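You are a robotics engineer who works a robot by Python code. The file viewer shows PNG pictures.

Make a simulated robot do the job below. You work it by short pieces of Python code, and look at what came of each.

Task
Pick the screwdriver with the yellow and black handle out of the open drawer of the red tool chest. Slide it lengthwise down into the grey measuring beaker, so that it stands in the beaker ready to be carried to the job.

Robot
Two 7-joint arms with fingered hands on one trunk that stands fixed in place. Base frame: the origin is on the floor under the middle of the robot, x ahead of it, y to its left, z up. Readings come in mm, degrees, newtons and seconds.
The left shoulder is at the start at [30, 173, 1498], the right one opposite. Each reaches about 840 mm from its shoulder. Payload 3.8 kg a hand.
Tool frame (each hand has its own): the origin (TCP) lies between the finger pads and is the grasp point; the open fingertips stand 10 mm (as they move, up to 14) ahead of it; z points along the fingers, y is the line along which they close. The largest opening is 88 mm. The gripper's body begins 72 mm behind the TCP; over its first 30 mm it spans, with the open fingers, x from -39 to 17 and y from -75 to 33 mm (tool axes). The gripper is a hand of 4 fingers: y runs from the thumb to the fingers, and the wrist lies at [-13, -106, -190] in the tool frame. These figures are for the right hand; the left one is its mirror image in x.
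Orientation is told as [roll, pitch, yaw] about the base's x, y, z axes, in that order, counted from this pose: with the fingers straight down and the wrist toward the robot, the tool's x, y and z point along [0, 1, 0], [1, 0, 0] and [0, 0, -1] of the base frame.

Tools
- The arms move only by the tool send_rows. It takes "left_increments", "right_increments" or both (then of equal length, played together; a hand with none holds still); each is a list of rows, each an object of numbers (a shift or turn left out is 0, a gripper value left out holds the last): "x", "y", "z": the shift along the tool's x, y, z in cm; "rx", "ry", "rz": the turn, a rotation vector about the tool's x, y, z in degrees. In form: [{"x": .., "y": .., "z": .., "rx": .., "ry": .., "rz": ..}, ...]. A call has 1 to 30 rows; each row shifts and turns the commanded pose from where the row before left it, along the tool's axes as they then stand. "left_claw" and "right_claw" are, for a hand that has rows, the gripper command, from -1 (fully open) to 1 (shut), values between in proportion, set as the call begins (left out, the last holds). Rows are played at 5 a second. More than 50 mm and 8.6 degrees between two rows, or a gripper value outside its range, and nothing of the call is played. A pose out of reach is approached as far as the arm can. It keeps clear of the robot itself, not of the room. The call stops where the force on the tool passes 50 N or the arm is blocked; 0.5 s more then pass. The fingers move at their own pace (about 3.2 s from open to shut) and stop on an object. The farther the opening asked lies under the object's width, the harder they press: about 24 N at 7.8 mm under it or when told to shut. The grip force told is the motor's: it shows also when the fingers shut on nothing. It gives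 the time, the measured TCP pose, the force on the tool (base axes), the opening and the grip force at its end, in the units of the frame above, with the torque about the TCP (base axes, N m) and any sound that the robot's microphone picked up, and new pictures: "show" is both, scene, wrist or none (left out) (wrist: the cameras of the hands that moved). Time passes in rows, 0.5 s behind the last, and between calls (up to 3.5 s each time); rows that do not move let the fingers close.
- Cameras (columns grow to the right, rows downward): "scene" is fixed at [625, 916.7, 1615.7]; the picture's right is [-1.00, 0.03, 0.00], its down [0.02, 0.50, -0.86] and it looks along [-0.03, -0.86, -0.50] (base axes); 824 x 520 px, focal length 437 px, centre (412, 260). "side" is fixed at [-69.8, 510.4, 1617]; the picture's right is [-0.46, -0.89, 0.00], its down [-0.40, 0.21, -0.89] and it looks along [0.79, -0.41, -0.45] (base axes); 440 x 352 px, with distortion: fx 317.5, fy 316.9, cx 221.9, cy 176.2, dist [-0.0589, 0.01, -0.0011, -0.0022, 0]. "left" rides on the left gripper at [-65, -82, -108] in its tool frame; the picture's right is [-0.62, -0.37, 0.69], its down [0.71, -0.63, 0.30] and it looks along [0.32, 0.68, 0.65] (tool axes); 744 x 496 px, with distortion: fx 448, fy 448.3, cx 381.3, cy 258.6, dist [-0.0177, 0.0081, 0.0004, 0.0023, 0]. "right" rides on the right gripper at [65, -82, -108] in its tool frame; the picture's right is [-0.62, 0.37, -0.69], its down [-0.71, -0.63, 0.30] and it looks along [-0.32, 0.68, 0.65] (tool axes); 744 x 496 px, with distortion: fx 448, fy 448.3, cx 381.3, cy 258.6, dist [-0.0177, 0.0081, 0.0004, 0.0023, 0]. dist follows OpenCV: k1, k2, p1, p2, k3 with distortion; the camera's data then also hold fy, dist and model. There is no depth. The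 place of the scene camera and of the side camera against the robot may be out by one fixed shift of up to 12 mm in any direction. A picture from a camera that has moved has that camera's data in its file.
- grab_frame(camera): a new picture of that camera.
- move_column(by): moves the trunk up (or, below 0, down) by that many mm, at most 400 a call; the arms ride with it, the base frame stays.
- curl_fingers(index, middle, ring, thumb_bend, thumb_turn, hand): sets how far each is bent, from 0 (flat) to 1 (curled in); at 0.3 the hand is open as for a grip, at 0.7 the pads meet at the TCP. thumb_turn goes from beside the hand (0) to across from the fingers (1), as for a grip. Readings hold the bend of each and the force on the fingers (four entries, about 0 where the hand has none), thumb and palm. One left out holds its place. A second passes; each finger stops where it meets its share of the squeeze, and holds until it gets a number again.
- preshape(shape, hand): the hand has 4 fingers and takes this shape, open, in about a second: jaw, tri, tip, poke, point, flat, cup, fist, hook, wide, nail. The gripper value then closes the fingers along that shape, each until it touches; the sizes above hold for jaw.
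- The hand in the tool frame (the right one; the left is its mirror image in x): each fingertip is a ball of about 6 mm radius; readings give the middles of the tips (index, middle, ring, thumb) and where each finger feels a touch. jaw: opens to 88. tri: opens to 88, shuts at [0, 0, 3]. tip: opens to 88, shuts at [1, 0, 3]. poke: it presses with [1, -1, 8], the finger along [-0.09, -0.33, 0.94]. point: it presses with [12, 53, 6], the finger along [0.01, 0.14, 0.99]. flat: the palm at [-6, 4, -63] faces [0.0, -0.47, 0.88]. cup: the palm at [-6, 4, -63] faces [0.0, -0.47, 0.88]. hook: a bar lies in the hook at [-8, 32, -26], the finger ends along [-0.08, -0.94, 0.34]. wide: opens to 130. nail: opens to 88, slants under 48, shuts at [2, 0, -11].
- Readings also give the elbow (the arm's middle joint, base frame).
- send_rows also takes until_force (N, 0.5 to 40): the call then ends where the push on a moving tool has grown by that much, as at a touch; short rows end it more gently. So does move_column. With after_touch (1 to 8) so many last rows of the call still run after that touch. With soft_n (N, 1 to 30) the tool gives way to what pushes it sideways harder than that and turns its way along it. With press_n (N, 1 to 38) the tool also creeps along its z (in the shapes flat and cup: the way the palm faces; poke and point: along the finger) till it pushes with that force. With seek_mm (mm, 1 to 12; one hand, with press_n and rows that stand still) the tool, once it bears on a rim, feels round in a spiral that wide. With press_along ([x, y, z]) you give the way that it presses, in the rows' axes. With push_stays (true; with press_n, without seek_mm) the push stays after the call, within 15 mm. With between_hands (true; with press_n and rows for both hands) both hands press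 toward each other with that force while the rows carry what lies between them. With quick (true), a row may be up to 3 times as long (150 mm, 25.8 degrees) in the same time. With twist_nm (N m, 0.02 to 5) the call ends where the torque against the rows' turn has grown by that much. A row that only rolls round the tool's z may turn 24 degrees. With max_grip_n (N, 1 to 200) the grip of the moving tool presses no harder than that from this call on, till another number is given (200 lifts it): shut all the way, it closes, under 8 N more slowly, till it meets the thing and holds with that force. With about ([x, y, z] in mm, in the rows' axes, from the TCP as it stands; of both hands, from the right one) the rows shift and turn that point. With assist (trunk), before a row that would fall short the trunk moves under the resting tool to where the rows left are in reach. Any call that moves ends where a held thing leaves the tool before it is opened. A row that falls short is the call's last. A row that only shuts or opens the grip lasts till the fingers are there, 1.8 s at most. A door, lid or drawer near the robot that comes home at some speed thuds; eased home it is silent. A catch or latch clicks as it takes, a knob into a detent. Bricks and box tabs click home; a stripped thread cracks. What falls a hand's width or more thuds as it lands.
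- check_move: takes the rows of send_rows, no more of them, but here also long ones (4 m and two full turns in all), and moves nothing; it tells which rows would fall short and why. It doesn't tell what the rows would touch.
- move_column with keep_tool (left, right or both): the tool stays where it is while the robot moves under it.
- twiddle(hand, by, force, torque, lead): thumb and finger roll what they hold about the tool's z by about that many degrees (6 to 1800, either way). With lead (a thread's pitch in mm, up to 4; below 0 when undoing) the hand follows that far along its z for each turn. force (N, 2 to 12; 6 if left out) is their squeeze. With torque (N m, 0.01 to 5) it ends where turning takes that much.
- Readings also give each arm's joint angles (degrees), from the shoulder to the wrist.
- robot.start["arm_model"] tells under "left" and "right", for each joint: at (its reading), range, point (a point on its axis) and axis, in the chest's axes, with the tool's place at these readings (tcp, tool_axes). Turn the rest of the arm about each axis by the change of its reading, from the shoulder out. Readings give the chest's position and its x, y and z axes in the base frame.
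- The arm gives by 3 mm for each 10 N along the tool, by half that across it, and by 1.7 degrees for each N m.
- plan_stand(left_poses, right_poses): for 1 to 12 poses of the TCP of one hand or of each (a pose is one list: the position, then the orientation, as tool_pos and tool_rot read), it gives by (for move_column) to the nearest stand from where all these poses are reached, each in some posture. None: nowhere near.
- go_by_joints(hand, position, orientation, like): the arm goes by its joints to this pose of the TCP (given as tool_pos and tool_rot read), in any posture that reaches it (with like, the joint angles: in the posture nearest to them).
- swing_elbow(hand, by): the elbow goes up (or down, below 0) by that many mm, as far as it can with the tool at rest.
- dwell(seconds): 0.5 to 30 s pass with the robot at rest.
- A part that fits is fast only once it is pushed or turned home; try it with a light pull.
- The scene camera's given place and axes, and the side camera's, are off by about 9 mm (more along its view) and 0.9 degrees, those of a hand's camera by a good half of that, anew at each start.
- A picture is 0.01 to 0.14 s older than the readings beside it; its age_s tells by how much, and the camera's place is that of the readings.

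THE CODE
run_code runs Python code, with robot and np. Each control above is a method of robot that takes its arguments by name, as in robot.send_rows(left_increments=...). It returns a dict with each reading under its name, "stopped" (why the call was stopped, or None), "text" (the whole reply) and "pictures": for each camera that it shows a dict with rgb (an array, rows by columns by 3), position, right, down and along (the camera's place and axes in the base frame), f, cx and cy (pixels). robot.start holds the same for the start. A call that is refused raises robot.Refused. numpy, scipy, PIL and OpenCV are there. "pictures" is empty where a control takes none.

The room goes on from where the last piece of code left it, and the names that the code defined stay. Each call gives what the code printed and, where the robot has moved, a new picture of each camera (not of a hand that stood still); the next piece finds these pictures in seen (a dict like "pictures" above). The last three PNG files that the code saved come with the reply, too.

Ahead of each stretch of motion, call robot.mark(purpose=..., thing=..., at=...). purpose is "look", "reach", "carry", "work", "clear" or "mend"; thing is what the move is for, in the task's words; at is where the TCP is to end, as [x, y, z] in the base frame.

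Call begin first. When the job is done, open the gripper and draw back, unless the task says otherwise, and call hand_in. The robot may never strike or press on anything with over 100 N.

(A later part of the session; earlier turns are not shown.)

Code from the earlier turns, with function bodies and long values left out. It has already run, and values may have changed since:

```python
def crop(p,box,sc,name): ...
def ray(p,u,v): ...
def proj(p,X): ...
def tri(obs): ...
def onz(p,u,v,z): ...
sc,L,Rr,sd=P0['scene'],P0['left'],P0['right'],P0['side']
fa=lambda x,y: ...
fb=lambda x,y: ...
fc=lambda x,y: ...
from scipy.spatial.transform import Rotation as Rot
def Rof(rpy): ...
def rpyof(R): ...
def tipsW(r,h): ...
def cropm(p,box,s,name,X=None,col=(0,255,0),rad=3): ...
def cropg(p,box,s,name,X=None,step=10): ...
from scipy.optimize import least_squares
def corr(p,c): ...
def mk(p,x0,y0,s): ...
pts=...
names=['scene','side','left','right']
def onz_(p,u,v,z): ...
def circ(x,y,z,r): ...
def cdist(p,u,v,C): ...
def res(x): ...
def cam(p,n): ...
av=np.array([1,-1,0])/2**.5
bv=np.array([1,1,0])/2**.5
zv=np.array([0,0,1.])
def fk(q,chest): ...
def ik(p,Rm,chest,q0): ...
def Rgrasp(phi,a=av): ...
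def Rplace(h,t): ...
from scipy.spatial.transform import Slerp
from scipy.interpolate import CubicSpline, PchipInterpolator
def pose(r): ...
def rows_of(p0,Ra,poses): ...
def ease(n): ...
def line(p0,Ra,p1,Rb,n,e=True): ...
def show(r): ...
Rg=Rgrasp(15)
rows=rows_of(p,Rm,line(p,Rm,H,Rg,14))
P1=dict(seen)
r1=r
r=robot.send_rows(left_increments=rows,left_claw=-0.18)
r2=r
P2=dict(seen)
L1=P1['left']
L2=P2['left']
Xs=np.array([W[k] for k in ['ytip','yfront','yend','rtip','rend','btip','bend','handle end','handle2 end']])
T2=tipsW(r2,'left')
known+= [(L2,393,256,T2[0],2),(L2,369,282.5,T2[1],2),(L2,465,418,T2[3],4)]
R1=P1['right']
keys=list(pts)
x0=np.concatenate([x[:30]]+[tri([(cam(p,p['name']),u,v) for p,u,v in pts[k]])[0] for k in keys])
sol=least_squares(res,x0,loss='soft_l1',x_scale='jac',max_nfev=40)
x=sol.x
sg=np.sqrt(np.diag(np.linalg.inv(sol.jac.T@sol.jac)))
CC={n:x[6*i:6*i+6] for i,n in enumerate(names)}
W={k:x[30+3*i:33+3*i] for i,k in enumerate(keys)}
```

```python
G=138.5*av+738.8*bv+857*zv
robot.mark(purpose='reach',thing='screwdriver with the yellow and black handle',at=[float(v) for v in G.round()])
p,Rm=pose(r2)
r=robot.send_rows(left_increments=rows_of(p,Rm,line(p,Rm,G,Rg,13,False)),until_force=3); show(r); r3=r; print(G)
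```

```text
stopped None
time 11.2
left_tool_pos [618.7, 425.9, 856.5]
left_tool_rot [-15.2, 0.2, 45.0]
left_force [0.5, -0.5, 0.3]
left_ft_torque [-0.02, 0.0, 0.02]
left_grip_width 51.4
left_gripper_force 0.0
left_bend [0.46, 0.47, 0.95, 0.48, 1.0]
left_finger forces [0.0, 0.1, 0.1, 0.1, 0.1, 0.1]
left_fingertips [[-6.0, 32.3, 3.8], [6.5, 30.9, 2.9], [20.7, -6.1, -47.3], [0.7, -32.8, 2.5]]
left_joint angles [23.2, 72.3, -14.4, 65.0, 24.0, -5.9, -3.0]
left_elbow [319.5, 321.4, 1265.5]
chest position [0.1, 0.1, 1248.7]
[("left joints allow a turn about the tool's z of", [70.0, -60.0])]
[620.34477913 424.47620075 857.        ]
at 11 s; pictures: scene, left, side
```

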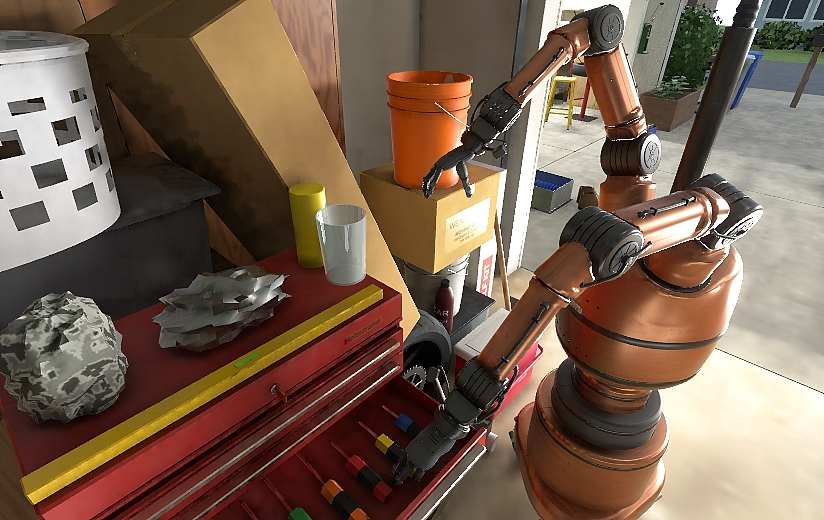

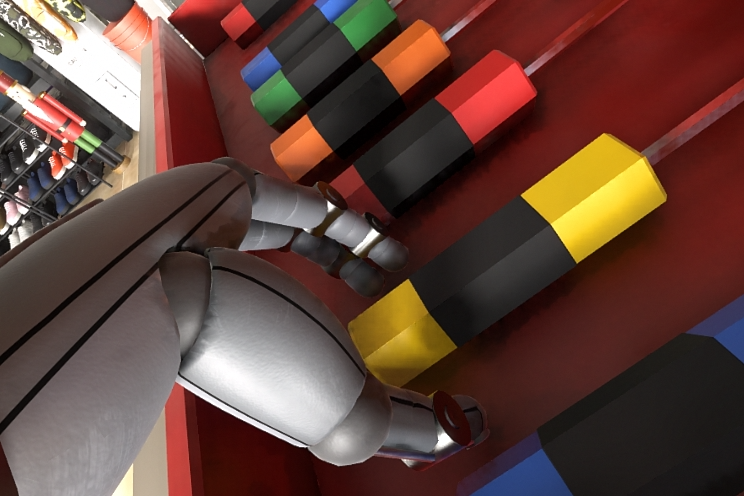

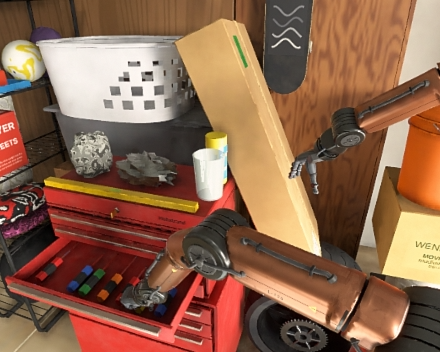

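```python
P3=dict(seen);L3=P3['left']
ks=['bf ft','bf nt','bf ns','br ft','br nt','br ns','end ft','front nt']
cropg(cam(L3,'left'),(320,110,744,480),3,'a.png',np.vstack([[W[k] for k in ks],tipsW(r3,'left')]),20)
```

```text
at 11 s; pictures: a.png
```

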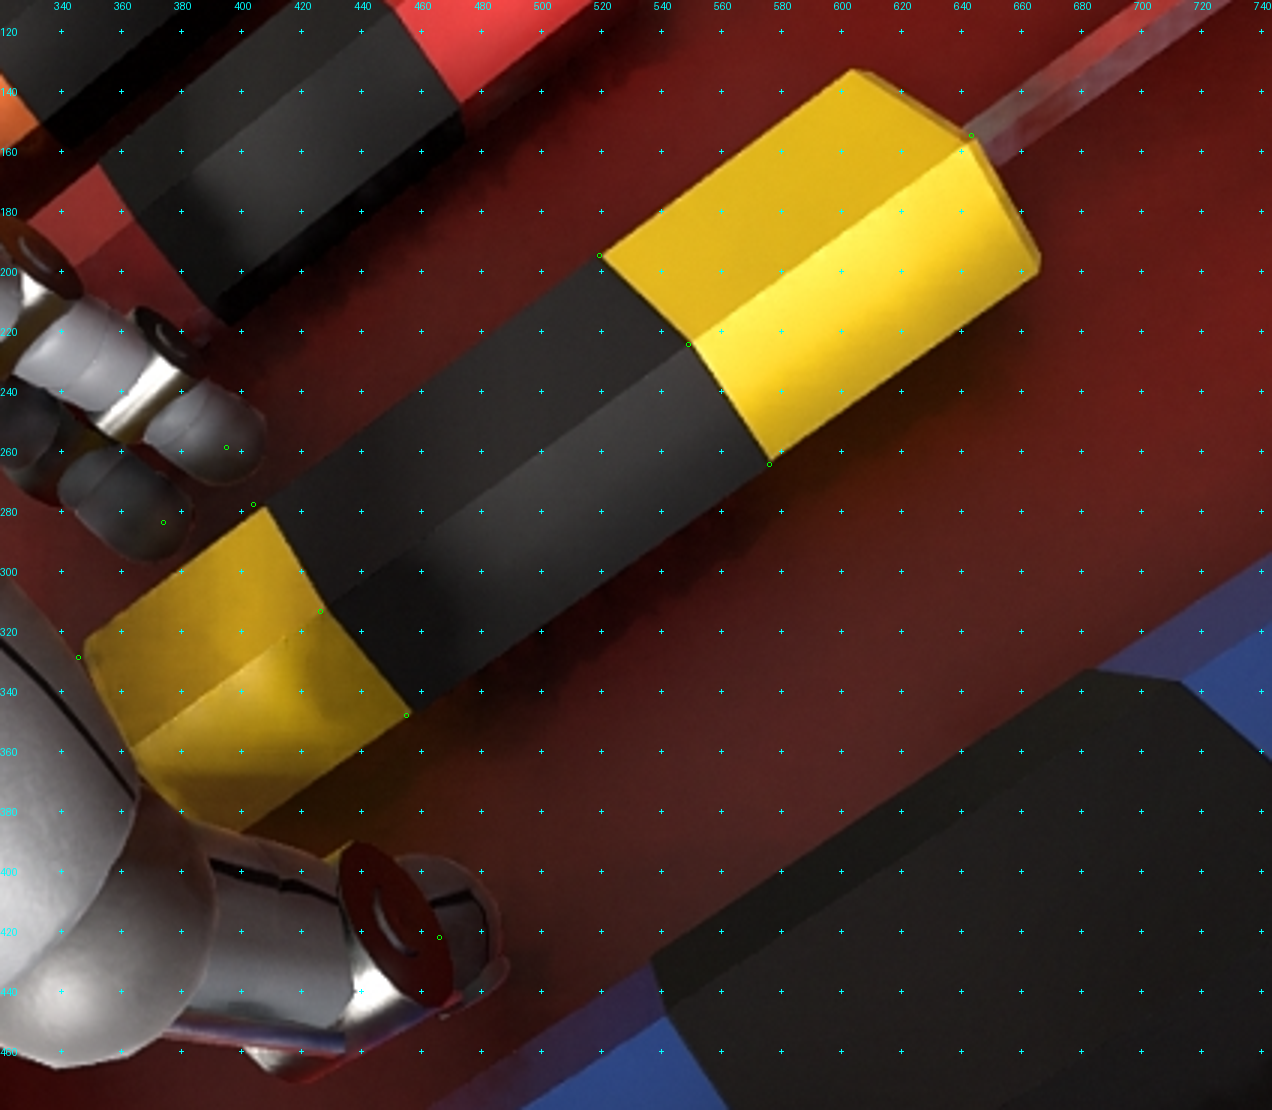

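```python
r=robot.send_rows(left_increments=[{}]*7,left_claw=1); show(r); r4=r; print(r['text'])
```

```text
stopped None
time 14.2
left_tool_pos [620.0, 426.1, 858.3]
left_tool_rot [-15.4, 0.3, 44.9]
left_force [-0.2, -0.7, 3.5]
left_ft_torque [-0.09, 0.03, -0.03]
left_grip_width 20.7
left_gripper_force 24.2
left_bend [0.61, 0.6, 1.0, 0.58, 1.0]
left_finger forces [12.4, 10.4, 0.0, 0.0, 19.9, 0.0]
left_fingertips [[-6.5, 16.2, 3.2], [7.5, 16.9, 2.8], [21.5, -5.7, -55.8], [-0.1, -18.9, 1.6]]
left_joint angles [23.3, 72.1, -14.2, 65.2, 23.9, -5.8, -3.0]
left_elbow [319.9, 323.7, 1263.9]
chest position [-0.1, -0.1, 1248.7]
[('left_mean force', [0.07, -0.35, 1.24]), ('left_touch', [[-5.4, 12.9, 5.2], [6.9, 13.9, 1.7], None, [0.4, -15.0, 3.3]]), ('right_mean force', [-0.1, -0.09, -0.12]), ("left joints allow a turn about the tool's z of", [70.0, -60.0])]
time: 14.2
left_tool_pos: [620.0, 426.1, 858.3]
left_tool_rot: [-15.4, 0.3, 44.9]
left_force: [-0.2, -0.7, 3.5]
left_mean force: [0.07, -0.35, 1.24]
left_ft_torque: [-0.09, 0.03, -0.03]
left_grip_width: 20.7
left_gripper_force: 24.2
left_shape: tri
left_bend: [0.61, 0.6, 1.0, 0.58, 1.0]
left_finger forces: [12.4, 10.4, 0.0, 0.0, 19.9, 0.0]
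left_fingertips: [[-6.5, 16.2, 3.2], [7.5, 16.9, 2.8], [21.5, -5.7, -55.8], [-0.1, -18.9, 1.6]]
left_touch: [[-5.4, 12.9, 5.2], [6.9, 13.9, 1.7], -, [0.4, -15.0, 3.3]]
left_joint angles: [23.3, 72.1, -14.2, 65.2, 23.9, -5.8, -3.0]
left_elbow: [319.9, 323.7, 1263.9]
right_tool_pos: [518.0, -43.0, 1196.4]
right_tool_rot: [0.0, 0.0, 0.0]
right_force: [-0.3, 0.6, -0.4]
right_mean force: [-0.1, -0.09, -0.12]
right_ft_torque: [0.0, -0.01, -0.01]
right_grip_width: 87.6
right_gripper_force: 0.1
right_shape: jaw
right_bend: [0.3, 0.3, 0.3, 0.3, 0.97]
right_finger forces: [0.1, 0.0, 0.0, 0.0, 0.1, 0.1]
right_fingertips: [[5.3, 48.7, 2.1], [-9.0, 50.1, 2.6], [-23.2, 49.8, 0.4], [0.3, -49.8, 0.5]]
right_joint angles: [-31.6, 27.1, -11.5, 107.8, -59.1, 28.1, 65.2]
right_elbow: [182.9, -184.4, 1534.7]
left joints allow a turn about the tool's z of: [70.0, -60.0]
trunk travel left (down, up): [-255.0, 335.0]
chest position: [-0.1, -0.1, 1248.7]
chest axes: [[1.0, 0.0, -0.0001], [0.0, 1.0, 0.0001], [0.0001, -0.0001, 1.0]]
at 14 s; pictures: scene, left, side
```

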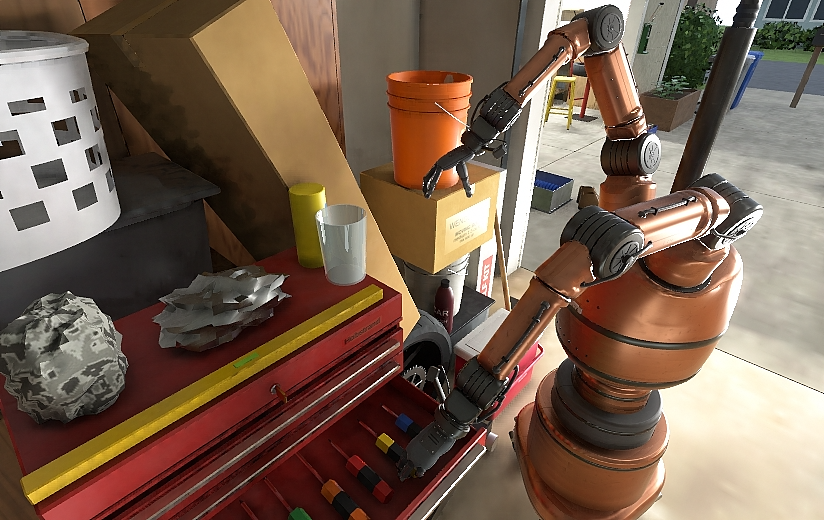

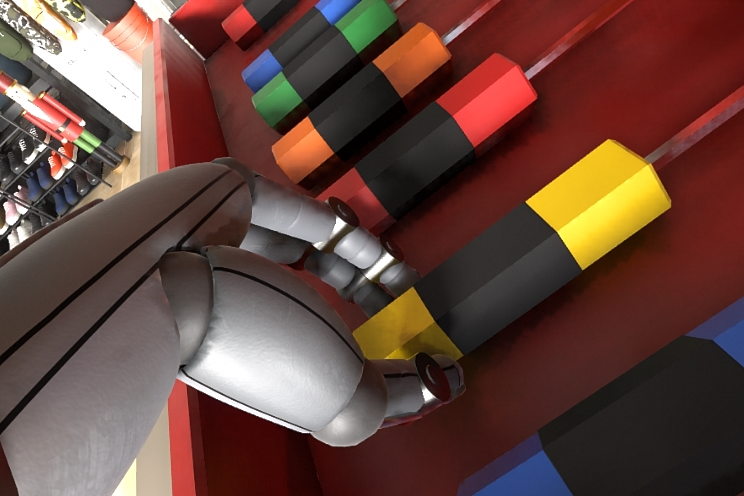

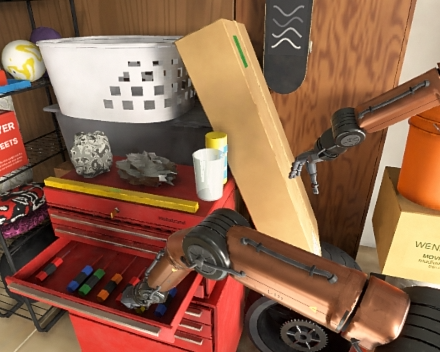

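```python
P4=dict(seen);L4=P4['left']
def ab(X): return np.array([X@av,X@bv,X[2]]).round(1)
c0,c1,c2,c4=[cam(p,'left') for p in (L,L1,L2,L4)]
print('front corner outer',ab(tri([(c0,714.5,424),(c1,652,404),(cam(sc,'scene'),485,428)])[0]))
print('front corner inner',ab(tri([(c0,714.5,416),(c1,652,391),(cam(sc,'scene'),482,427)])[0]))
def ln(a,z): return np.array([a*av+b*bv+z*zv for b in np.arange(620,1180,15)])
X=np.vstack([ln(80,900),ln(70,900),ln(46,885),ln(267,941),ln(292,902)])
cropm(c1,(250,80,744,450),2.6,'a.png',X,rad=2)
X=X[(X-c2['position'])@c2['along']>80]
cropm(c2,(0,0,744,496),1.8,'b.png',X,rad=2)
```

```text
front corner outer [ 67.7 603.5 894.2]
front corner inner [ 76.4 604.  891.2]
at 14 s; pictures: a.png, b.png
```

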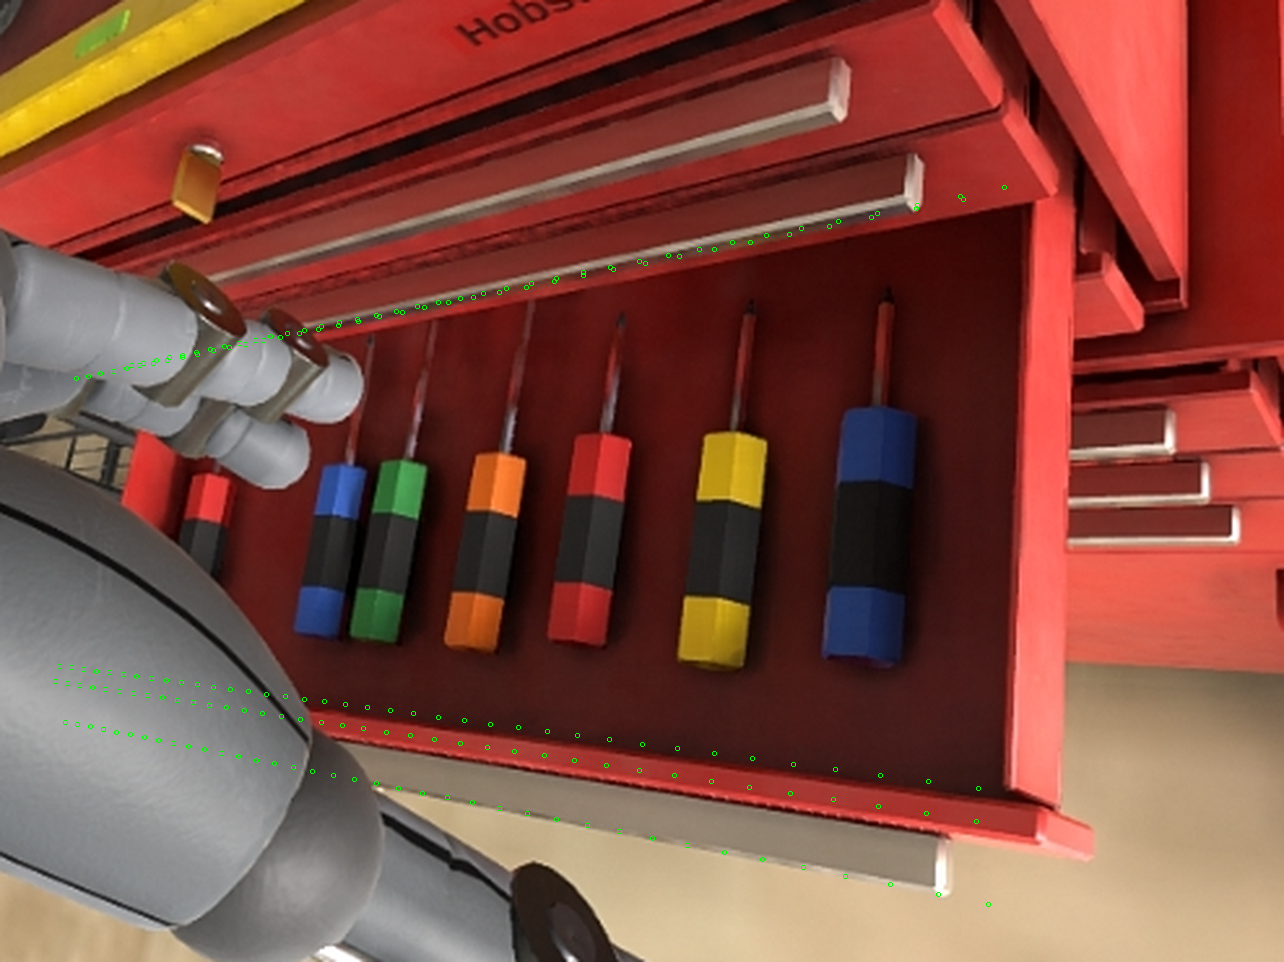

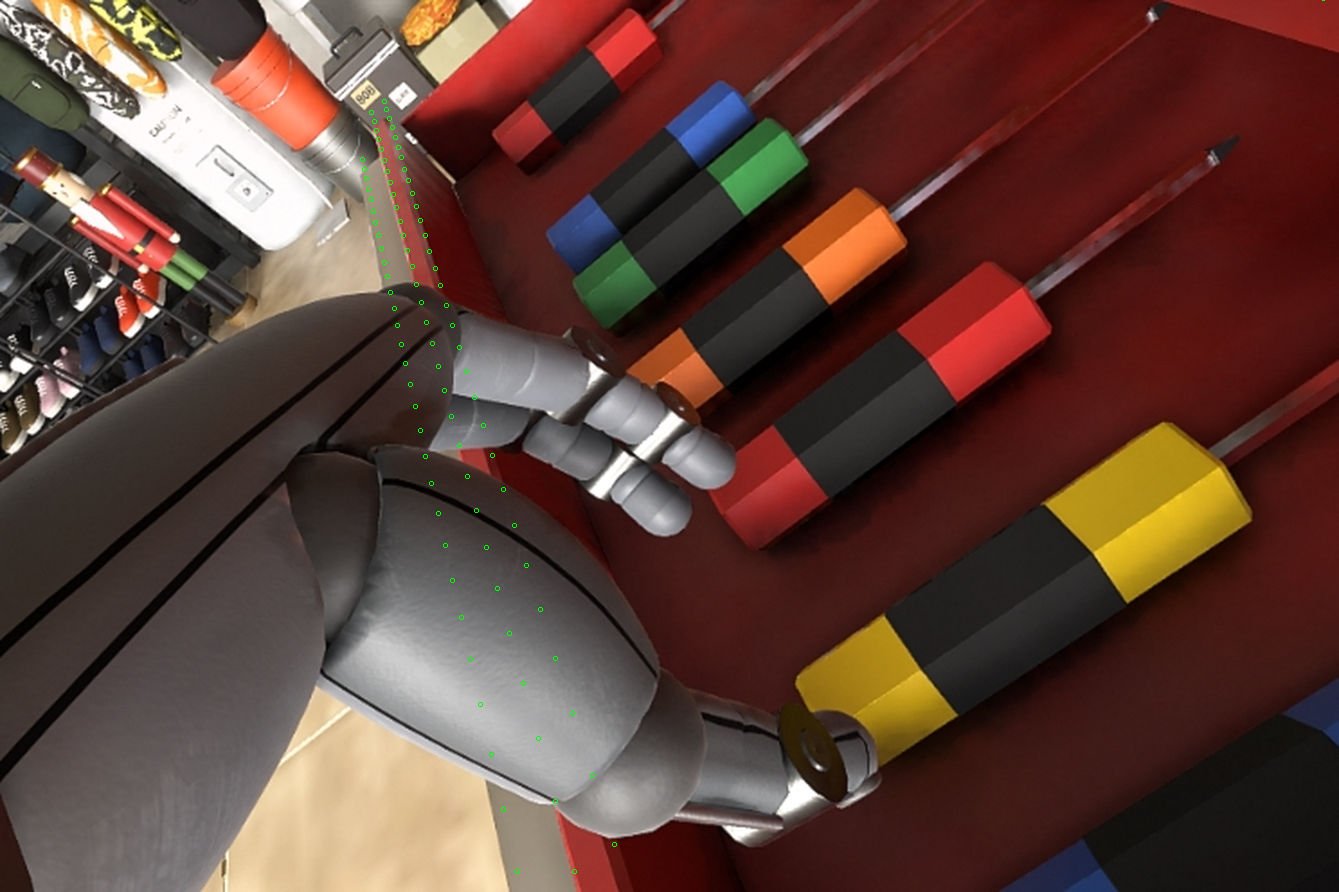

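```python
robot.mark(purpose='carry',thing='screwdriver with the yellow and black handle',at=[758,144,1240])
p,Rm=pose(r4)
back=PchipInterpolator([0,8,20,40,70,120],[0,2,9,22,40,58])
poses=[(p+h*zv-float(back(h))*av,Rm) for h in 120*ease(10)]
r=robot.send_rows(left_increments=rows_of(p,Rm,poses)); show(r); r5=r
```

```text
stopped None
time 16.5
left_tool_pos [575.9, 466.6, 977.7]
left_tool_rot [-15.2, 0.3, 45.0]
left_force [-0.6, 0.1, 0.0]
left_ft_torque [0.03, 0.05, 0.01]
left_grip_width 19.4
left_gripper_force 24.2
left_bend [0.67, 0.61, 1.0, 0.59, 1.0]
left_finger forces [7.2, 11.0, 0.0, 0.1, 16.9, 0.1]
left_fingertips [[-6.3, 11.0, 1.8], [9.6, 15.4, 2.6], [21.0, -2.8, -55.2], [-0.6, -16.0, 1.2]]
left_joint angles [24.6, 50.2, -12.9, 83.5, 19.6, -3.0, -5.0]
left_elbow [271.0, 348.8, 1375.6]
chest position [0.2, 0.2, 1248.7]
[('left_touch', [[-3.5, 8.2, 5.0], [8.3, 12.6, 2.3], None, [1.7, -11.6, 3.0]]), ("left joints allow a turn about the tool's z of", [90.0, -80.0])]
at 17 s; pictures: scene, left, side
```

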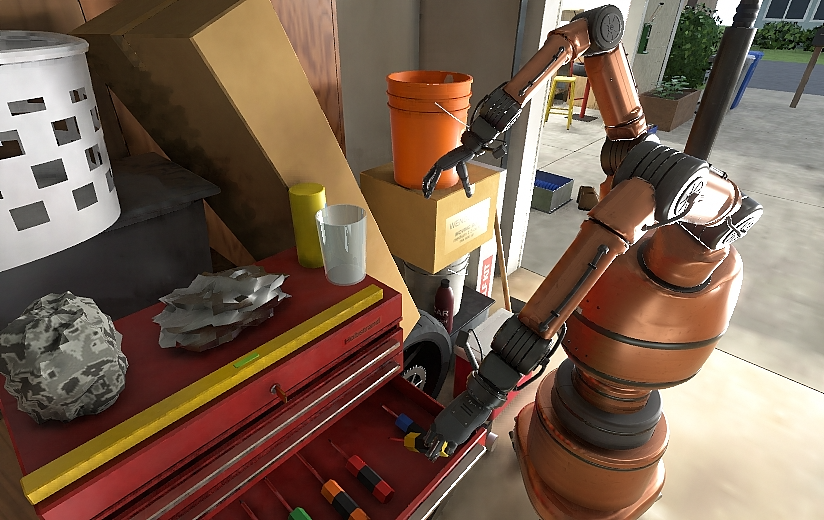

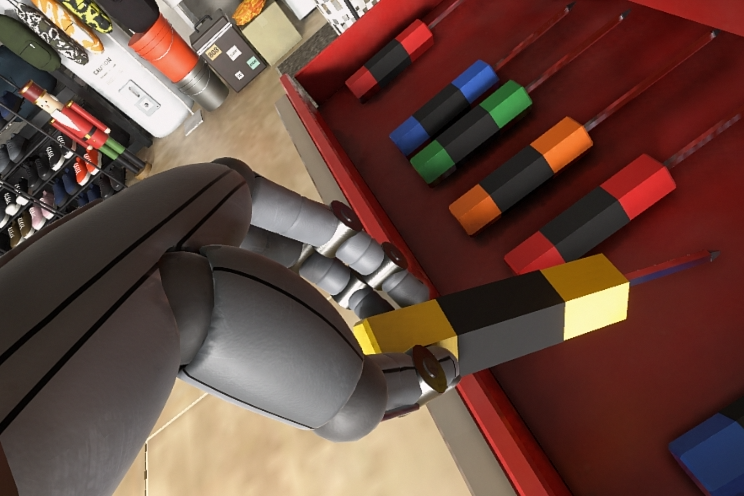

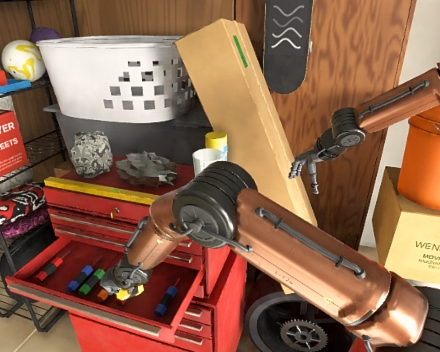

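```python
P5=dict(seen)
g=robot.grab_frame(camera='left'); print(g['text']); L5=g['pictures']['left']
print(np.abs(L5['rgb'].astype(int)-P5['left']['rgb']).mean())
cropg(cam(L5,'left'),(330,200,744,430),3.4,'a.png',tipsW(r5,'left'),20)
cropg(cam(P5['scene'],'scene'),(350,390,490,490),9,'b.png',tipsW(r5,'left'),10)
cropg(cam(P5['side'],'side'),(95,250,195,325),11,'c.png',tipsW(r5,'left'),10)
```

```text
taken
0.9403281810035843
at 17 s; pictures: a.png, b.png, c.png
```

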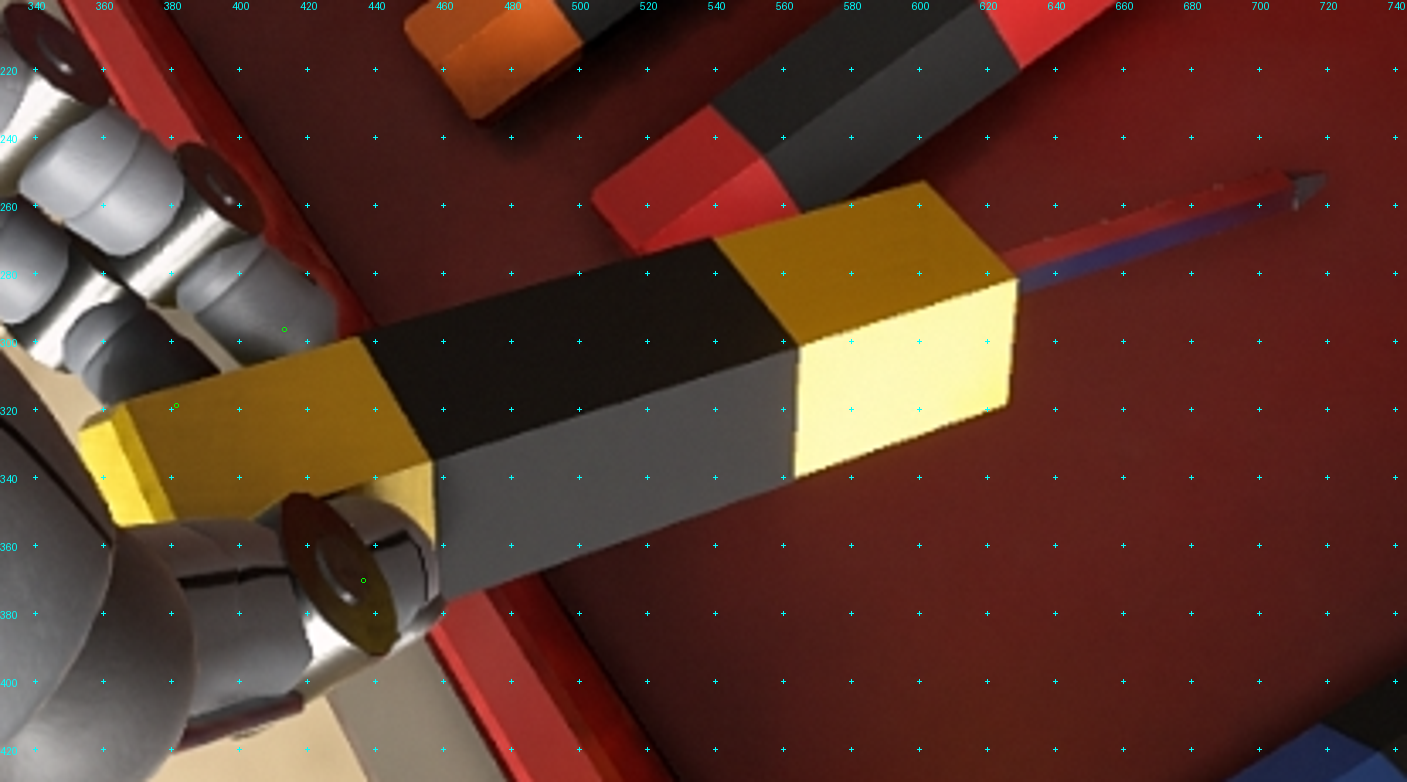

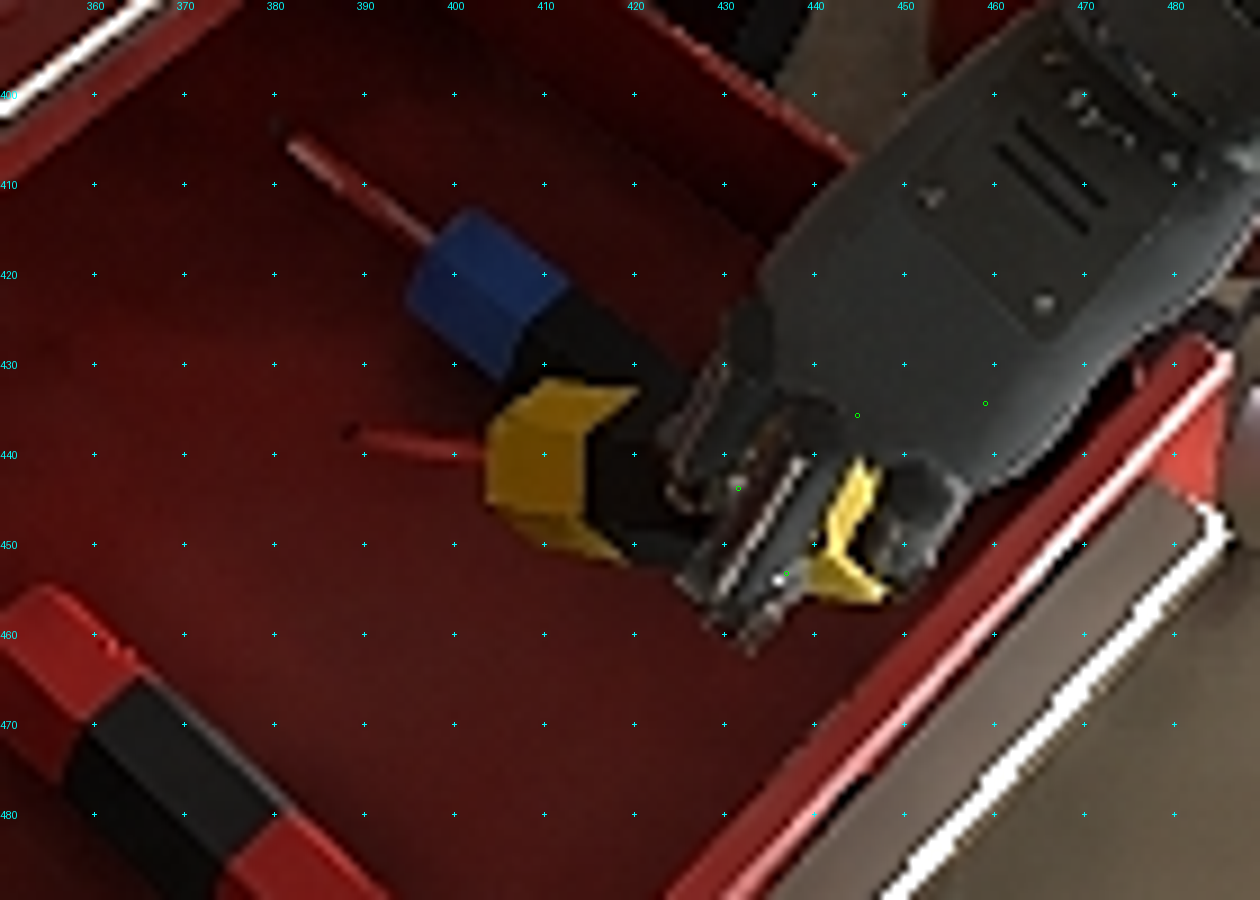

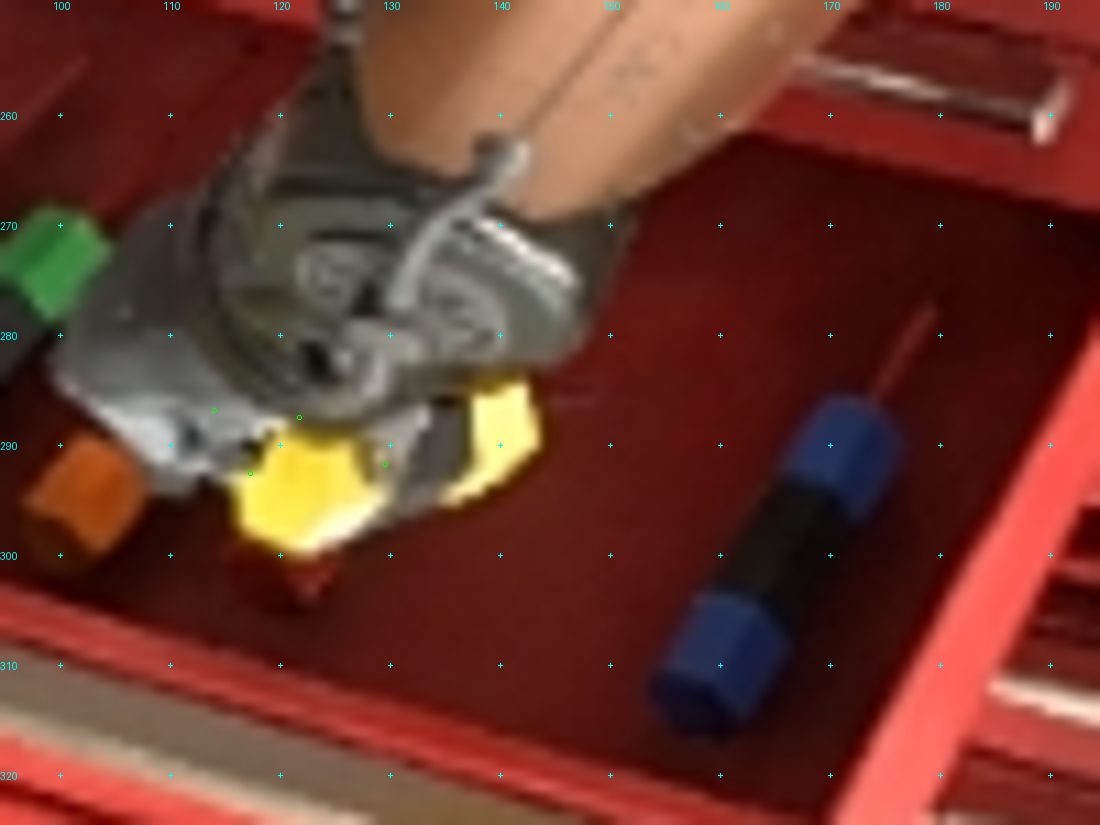

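```python
# model: x along the axis from the butt (0) to the tip
LEN=168.0; sBR,sBF,sFR=25.5,67.5,96.5; RH=14.75
def hexp(s,k): return np.array([s,RH*np.cos(np.radians(60*k)),RH*np.sin(np.radians(60*k))])
def fitsd(obs,rr,x0=None):
    p,Rm=pose(rr);best=None
    def f(y):
        Q=Rot.from_rotvec(y[3:]).as_matrix()
        return np.concatenate([(proj(c,p+Rm@(y[:3]+Q@m))[0]-uv)*w for c,m,uv,w in obs])
    for roll in range(0,360,60):
        Q0=Rot.from_euler('xy',[roll,-140],degrees=True)
        s=least_squares(f,np.r_[14,0,-8,Q0.as_rotvec()])
        if best is None or s.cost<best.cost: best=s
    Q=Rot.from_rotvec(best.x[3:]).as_matrix()
    return best.x[:3],Q,best.fun.round(1)
c5=cam(L5,'left');s5=cam(P5['scene'],'scene')
for sgn in (1,-1):
    obs=[(c5,hexp(sBR,0),(435.5,298.5),1),(c5,hexp(sBR,sgn),(456.5,334.5),1),(c5,hexp(sBF,0),(539.5,269.5),1),(c5,hexp(sBF,sgn),(564.5,301),1),(c5,hexp(sBF,2*sgn),(563,340),1),
     (c5,hexp(sFR,0),(601.5,252.5),1),(c5,hexp(sFR,sgn),(628.7,281.7),1),(c5,hexp(sFR,2*sgn),(626,318.5),1),(c5,np.array([LEN,0,0]),(720,252.5),1),(s5,np.array([LEN,0,0]),(387.5,437.7),1.5)]
    o,Q,e=fitsd(obs,r5);print(sgn,o.round(1),Q[:,0].round(3),e, 'tip',(o+LEN*Q[:,0]).round(1))
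    for t in r5['left_fingertips']:
        m=Q.T@(np.array(t)-o);print('   finger s,r,ang',m[0].round(1),np.hypot(*m[1:]).round(1),np.degrees(np.arctan2(m[2],m[1])).round())
p,Rm=pose(r5);Xt=tri([(c5,720,252.5),(s5,387.5,437.7)]);print(Xt,Rm.T@(Xt[0]-p))
```

```text
1 [ 13.1  -3.1 -10.2] [-0.612  0.028  0.791] [ 0.1 -0.6  0.9 -0.2 -0.3  0.3  0.6  0.2  0.5 -0.1 -0.9  0.7 -0.4  0.1 -1.   0.2  0.3 -0.7  1.  -1.4] tip [-89.6   1.5 122.6]
   finger s,r,ang 21.7 15.7 -35.0
   finger s,r,ang 12.8 18.9 -82.0
   finger s,r,ang -40.4 21.3 20.0
   finger s,r,ang 17.0 13.9 98.0
-1 [ -5.4 -14.9 -17.1] [-0.53   0.092  0.843] [ 15.3  -5.8  -2.1   1.6   5.3  -0.8 -18.    6.6  13.2  -4.5  -3.4   2.6 -29.8   9.7   3.4  -2.3  12.4  -5.8  -1.2  -4. ] tip [-94.4   0.6 124.5]
   finger s,r,ang 18.8 26.0 -18.0
   finger s,r,ang 11.5 37.4 -36.0
   finger s,r,ang -45.0 16.4 -5.0
   finger s,r,ang 12.8 14.0 -97.0
(array([661.8, 383.4, 880. ]), [0.1, 0.1]) [-89.77580683   2.4207158  125.62159306]
at 17 s; pictures: none, as the robot has not moved
```

```python
B=x[24:27].copy(); Bz=x[28]
o,Q=np.array([13.1,-3.1,-10.2]),None
dT=np.array([-0.608,0.03,0.793]);dT/=np.linalg.norm(dT);tipT=np.array([-89.7,1.8,123.8])
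def Rhang(h,dT,psi=0,ld=175):
    Ra=Rplace(h,52); l=np.radians(ld);s=np.radians(psi)
    want=-np.array([np.sin(s)*np.cos(l),np.sin(s)*np.sin(l),np.cos(s)])
    c=np.cross(Ra@dT,want);ang=np.arctan2(np.linalg.norm(c),(Ra@dT)@want)
    return Rot.from_rotvec(c/np.linalg.norm(c)*ang).as_matrix()@Ra
q5=np.array(r5['left_joint angles'])
for up in (150,200,250):
    ch=np.array([0,0,1249+up])
    for h in (5,20,35):
        Rp=Rhang(h,dT,9)
        pa=np.array([B[0],B[1],1258])-Rp@tipT;pb=np.array([B[0],B[1],1093])-Rp@tipT
        qa,e=ik(pa,Rp,ch,q5);qb,e2=ik(pb,Rp,ch,qa)
        print(up,h,pa.round(),qa.round(),round(e,1),pb.round(),qb.round(),round(e2,1),fk(qb,ch)[2][3].round(),np.degrees(Rot.from_matrix(Rp@Rm.T).magnitude()).round())
```

```text
150 5 [ 722.  136. 1408.] [  15.   49.   31.   58.   -5.   36. -108.] 0.0 [ 722.  136. 1243.] [  24.   63.   36.   66.   -7.   20. -119.] 0.0 [ 312.  312. 1478.] 137.0
150 20 [ 723.  135. 1409.] [  9.  44.  23.  67. -15.  21. -83.] 0.0 [ 723.  135. 1244.] [ 17.  58.  25.  74. -20.   3. -88.] 0.0 [ 312.  289. 1510.] 124.0
150 35 [ 724.  135. 1409.] [ -7.  42.  -1.  71. -21.  13. -55.] 0.0 [ 724.  135. 1244.] [ -5.  55.  -7.  78. -19.  -9. -56.] 0.0 [ 315.  208. 1550.] 111.0
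200 5 [ 722.  136. 1408.] [  19.   53.   36.   63.  -10.   30. -108.] 0.0 [ 722.  136. 1243.] [  27.   70.   39.   65.  -14.   17. -119.] 0.0 [ 318.  317. 1489.] 137.0
200 20 [ 723.  135. 1409.] [ 13.  48.  26.  71. -21.  15. -80.] 0.0 [ 723.  135. 1244.] [ 19.  64.  26.  73. -26.  -1. -85.] 0.0 [ 322.  292. 1526.] 124.0
200 35 [ 724.  135. 1409.] [ -7.  45.  -3.  75. -24.   5. -52.] 0.0 [ 724.  135. 1244.] [ -4.  61.  -8.  76. -20. -14. -54.] 0.0 [ 329.  202. 1571.] 111.0
250 5 [ 722.  136. 1408.] [  23.   58.   39.   66.  -15.   25. -108.] 0.0 [ 722.  136. 1243.] [  29.   77.   43.   61.  -19.   16. -121.] 0.0 [ 321.  316. 1497.] 137.0
250 20 [ 723.  135. 1409.] [ 16.  52.  27.  74. -28.   9. -77.] 0.0 [ 723.  135. 1244.] [ 21.  71.  27.  70. -34.  -3. -82.] 0.0 [ 329.  292. 1538.] 124.0
250 35 [ 724.  135. 1409.] [ -7.  49.  -6.  77. -25.  -2. -49.] 0.0 [ 724.  135. 1244.] [ -3.  68. -10.  73. -22. -18. -51.] 0.0 [ 341.  195. 1586.] 111.0
at 17 s; pictures: none, as the robot has not moved
```

```python
Rp=Rhang(20,dT,9); pa=np.array([B[0],B[1],1262])-Rp@tipT; pb=np.array([B[0],B[1],1093])-Rp@tipT
def carry(p,Rm,n=24):
    c1=p+np.array([0,0,190.]);c2=pa+np.array([-75,165,10.]);sl=Slerp([0,1],Rot.from_matrix([Rm,Rp]))
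    return [((1-t)**3*p+3*(1-t)**2*t*c1+3*(1-t)*t*t*c2+t**3*pa,sl(min(t,1)).as_matrix()) for t in ease(n)]
p,Rm=pose(r5);ok=True
for pp,RR in carry(p+150*zv,Rm):
    t=pp+RR@tipT;d=np.linalg.norm(t[:2]-B[:2])
    print(ab(t),round(d),round(np.degrees(np.arccos(-(RR@dT)[2]))))
    if (t@av>255 and t[2]<1150) or (d<90 and t[2]<1250): ok=False
print(ok)
if ok:
    robot.mark(purpose='carry',thing='screwdriver with the yellow and black handle',at=[float(v) for v in pb.round()])
    r=robot.move_column(by=150); show(r); r6=r
    p,Rm=pose(r);rows=rows_of(p,Rm,carry(p,Rm))
    t=robot.check_move(left_increments=rows)['text'];print(t)
    if r['stopped'] is None and r['left_grip_width']>16 and t.startswith('every row'):
        r=robot.send_rows(left_increments=rows); show(r); r7=r
```

```text
[ 196.   737.9 1034.2] 262 53
[ 195.3  736.3 1041.4] 262 52
[ 194.5  733.6 1052.5] 261 51
[ 194.1  729.9 1066.9] 260 50
[ 194.5  725.2 1083.7] 258 49
[ 196.2  719.5 1102.2] 254 47
[ 199.7  712.9 1121.6] 249 45
[ 205.3  705.6 1141.2] 241 42
[ 213.2  697.8 1160.3] 231 39
[ 223.5  689.8 1178.4] 219 36
[ 236.3  681.6 1195.2] 204 33
[ 251.2  673.7 1210.2] 188 30
[ 268.1  666.2 1223.3] 170 27
[ 286.7  659.2 1234.3] 150 23
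[ 306.3  652.9 1243.3] 129 20
[ 326.6  647.3 1250.3] 108 17
[ 346.7  642.4 1255.4] 88 14
[ 366.2  638.3 1258.9] 68 12
[ 384.4  634.9 1261. ] 49 10
[ 400.6  632.1 1262. ] 33 9
[ 414.1  630.  1262.4] 19 9
[ 424.4  628.5 1262.3] 9 9
[ 430.9  627.6 1262.1] 2 9
[ 433.2  627.3 1262. ] 0 9
True
stopped None
time 18.9
left_tool_pos [576.1, 466.9, 1127.2]
left_tool_rot [-15.2, 0.3, 45.0]
left_force [0.2, -0.4, -0.9]
left_ft_torque [-0.01, 0.05, 0.01]
left_grip_width 18.3
left_gripper_force 24.5
left_bend [0.69, 0.61, 1.0, 0.6, 1.0]
left_finger forces [5.9, 13.1, 0.0, 0.0, 17.9, 0.1]
left_fingertips [[-7.0, 8.8, 1.8], [8.3, 16.6, 3.2], [21.0, -2.8, -55.2], [2.3, -16.5, 2.4]]
left_joint angles [24.7, 50.3, -12.9, 83.4, 18.9, -2.9, -4.3]
left_elbow [271.7, 346.1, 1528.0]
chest position [1.0, 1.0, 1397.9]
[('left_touch', [[-4.5, 8.3, 5.0], [8.4, 13.8, 1.7], None, [2.7, -12.8, 2.0]])]
every row is in reach
left fingertips at the last pose, as now bent (base frame): [[723.0, 125.0, 1407.0], [737.0, 122.0, 1418.0], [699.0, 131.0, 1467.0], [721.0, 151.0, 1413.0]]
stopped None
time 24.8
left_tool_pos [724.6, 132.6, 1414.0]
left_tool_rot [45.7, -2.5, -69.6]
left_force [-0.2, -0.6, -0.1]
left_ft_torque [0.04, 0.05, 0.01]
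left_grip_width 18.3
left_gripper_force 23.9
left_bend [0.69, 0.62, 1.0, 0.59, 1.0]
left_finger forces [9.7, 12.9, 0.1, 0.0, 16.9, 0.1]
left_fingertips [[-7.6, 9.4, 3.2], [6.5, 15.8, 1.7], [21.0, -2.8, -55.2], [-1.1, -15.9, 1.7]]
left_joint angles [14.9, 46.7, 35.4, 66.6, -35.8, 23.8, -68.6]
left_elbow [279.6, 285.0, 1571.0]
chest position [0.8, 0.9, 1398.0]
[('left_touch', [[-3.9, 7.9, 5.2], [6.0, 13.4, 1.0], None, [1.1, -13.3, 3.5]]), ("left joints allow a turn about the tool's z of", [40.0, -170.0])]
at 25 s; pictures: scene, right, left, side
```

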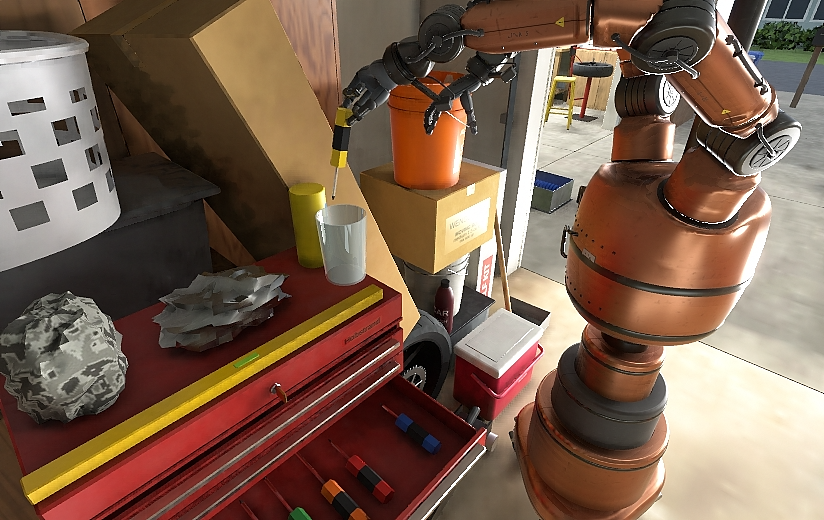

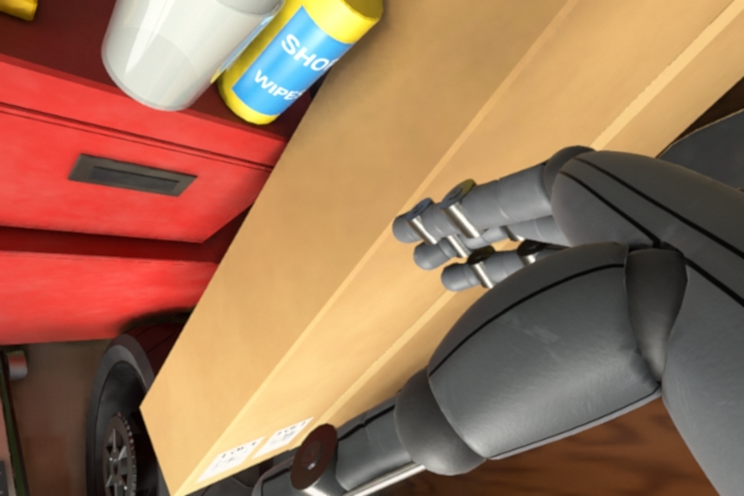

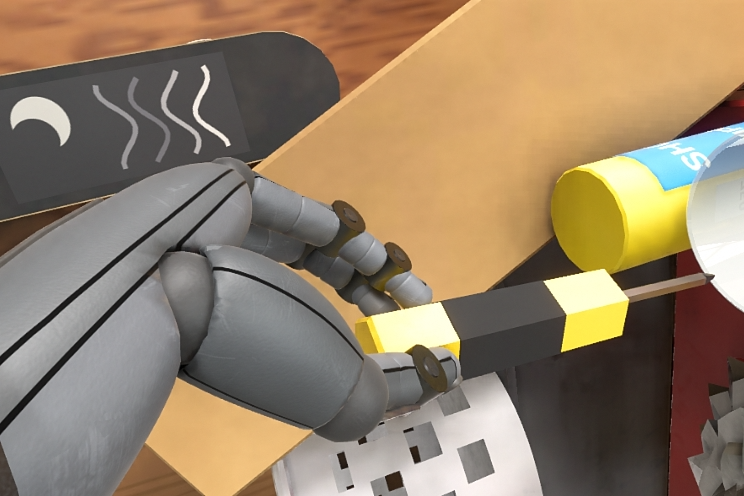

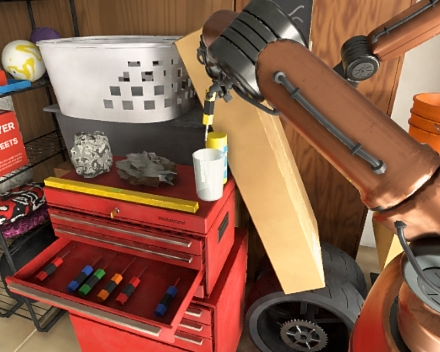

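```python
P7=dict(seen);c7=cam(P7['left'],'left');s7=cam(P7['scene'],'scene');d7=cam(P7['side'],'side')
p,Rm=pose(r7)
X=np.vstack([circ(B[0],B[1],B[2],49.5)[::8],p+Rm@tipT])
cropg(c7,(340,120,744,400),3.4,'a.png',X,20)
cropg(s7,(290,60,410,240),6,'b.png',X,10)
cropg(d7,(170,70,250,180),9,'c.png',X,10)
```

```text
at 25 s; pictures: a.png, b.png, c.png
```

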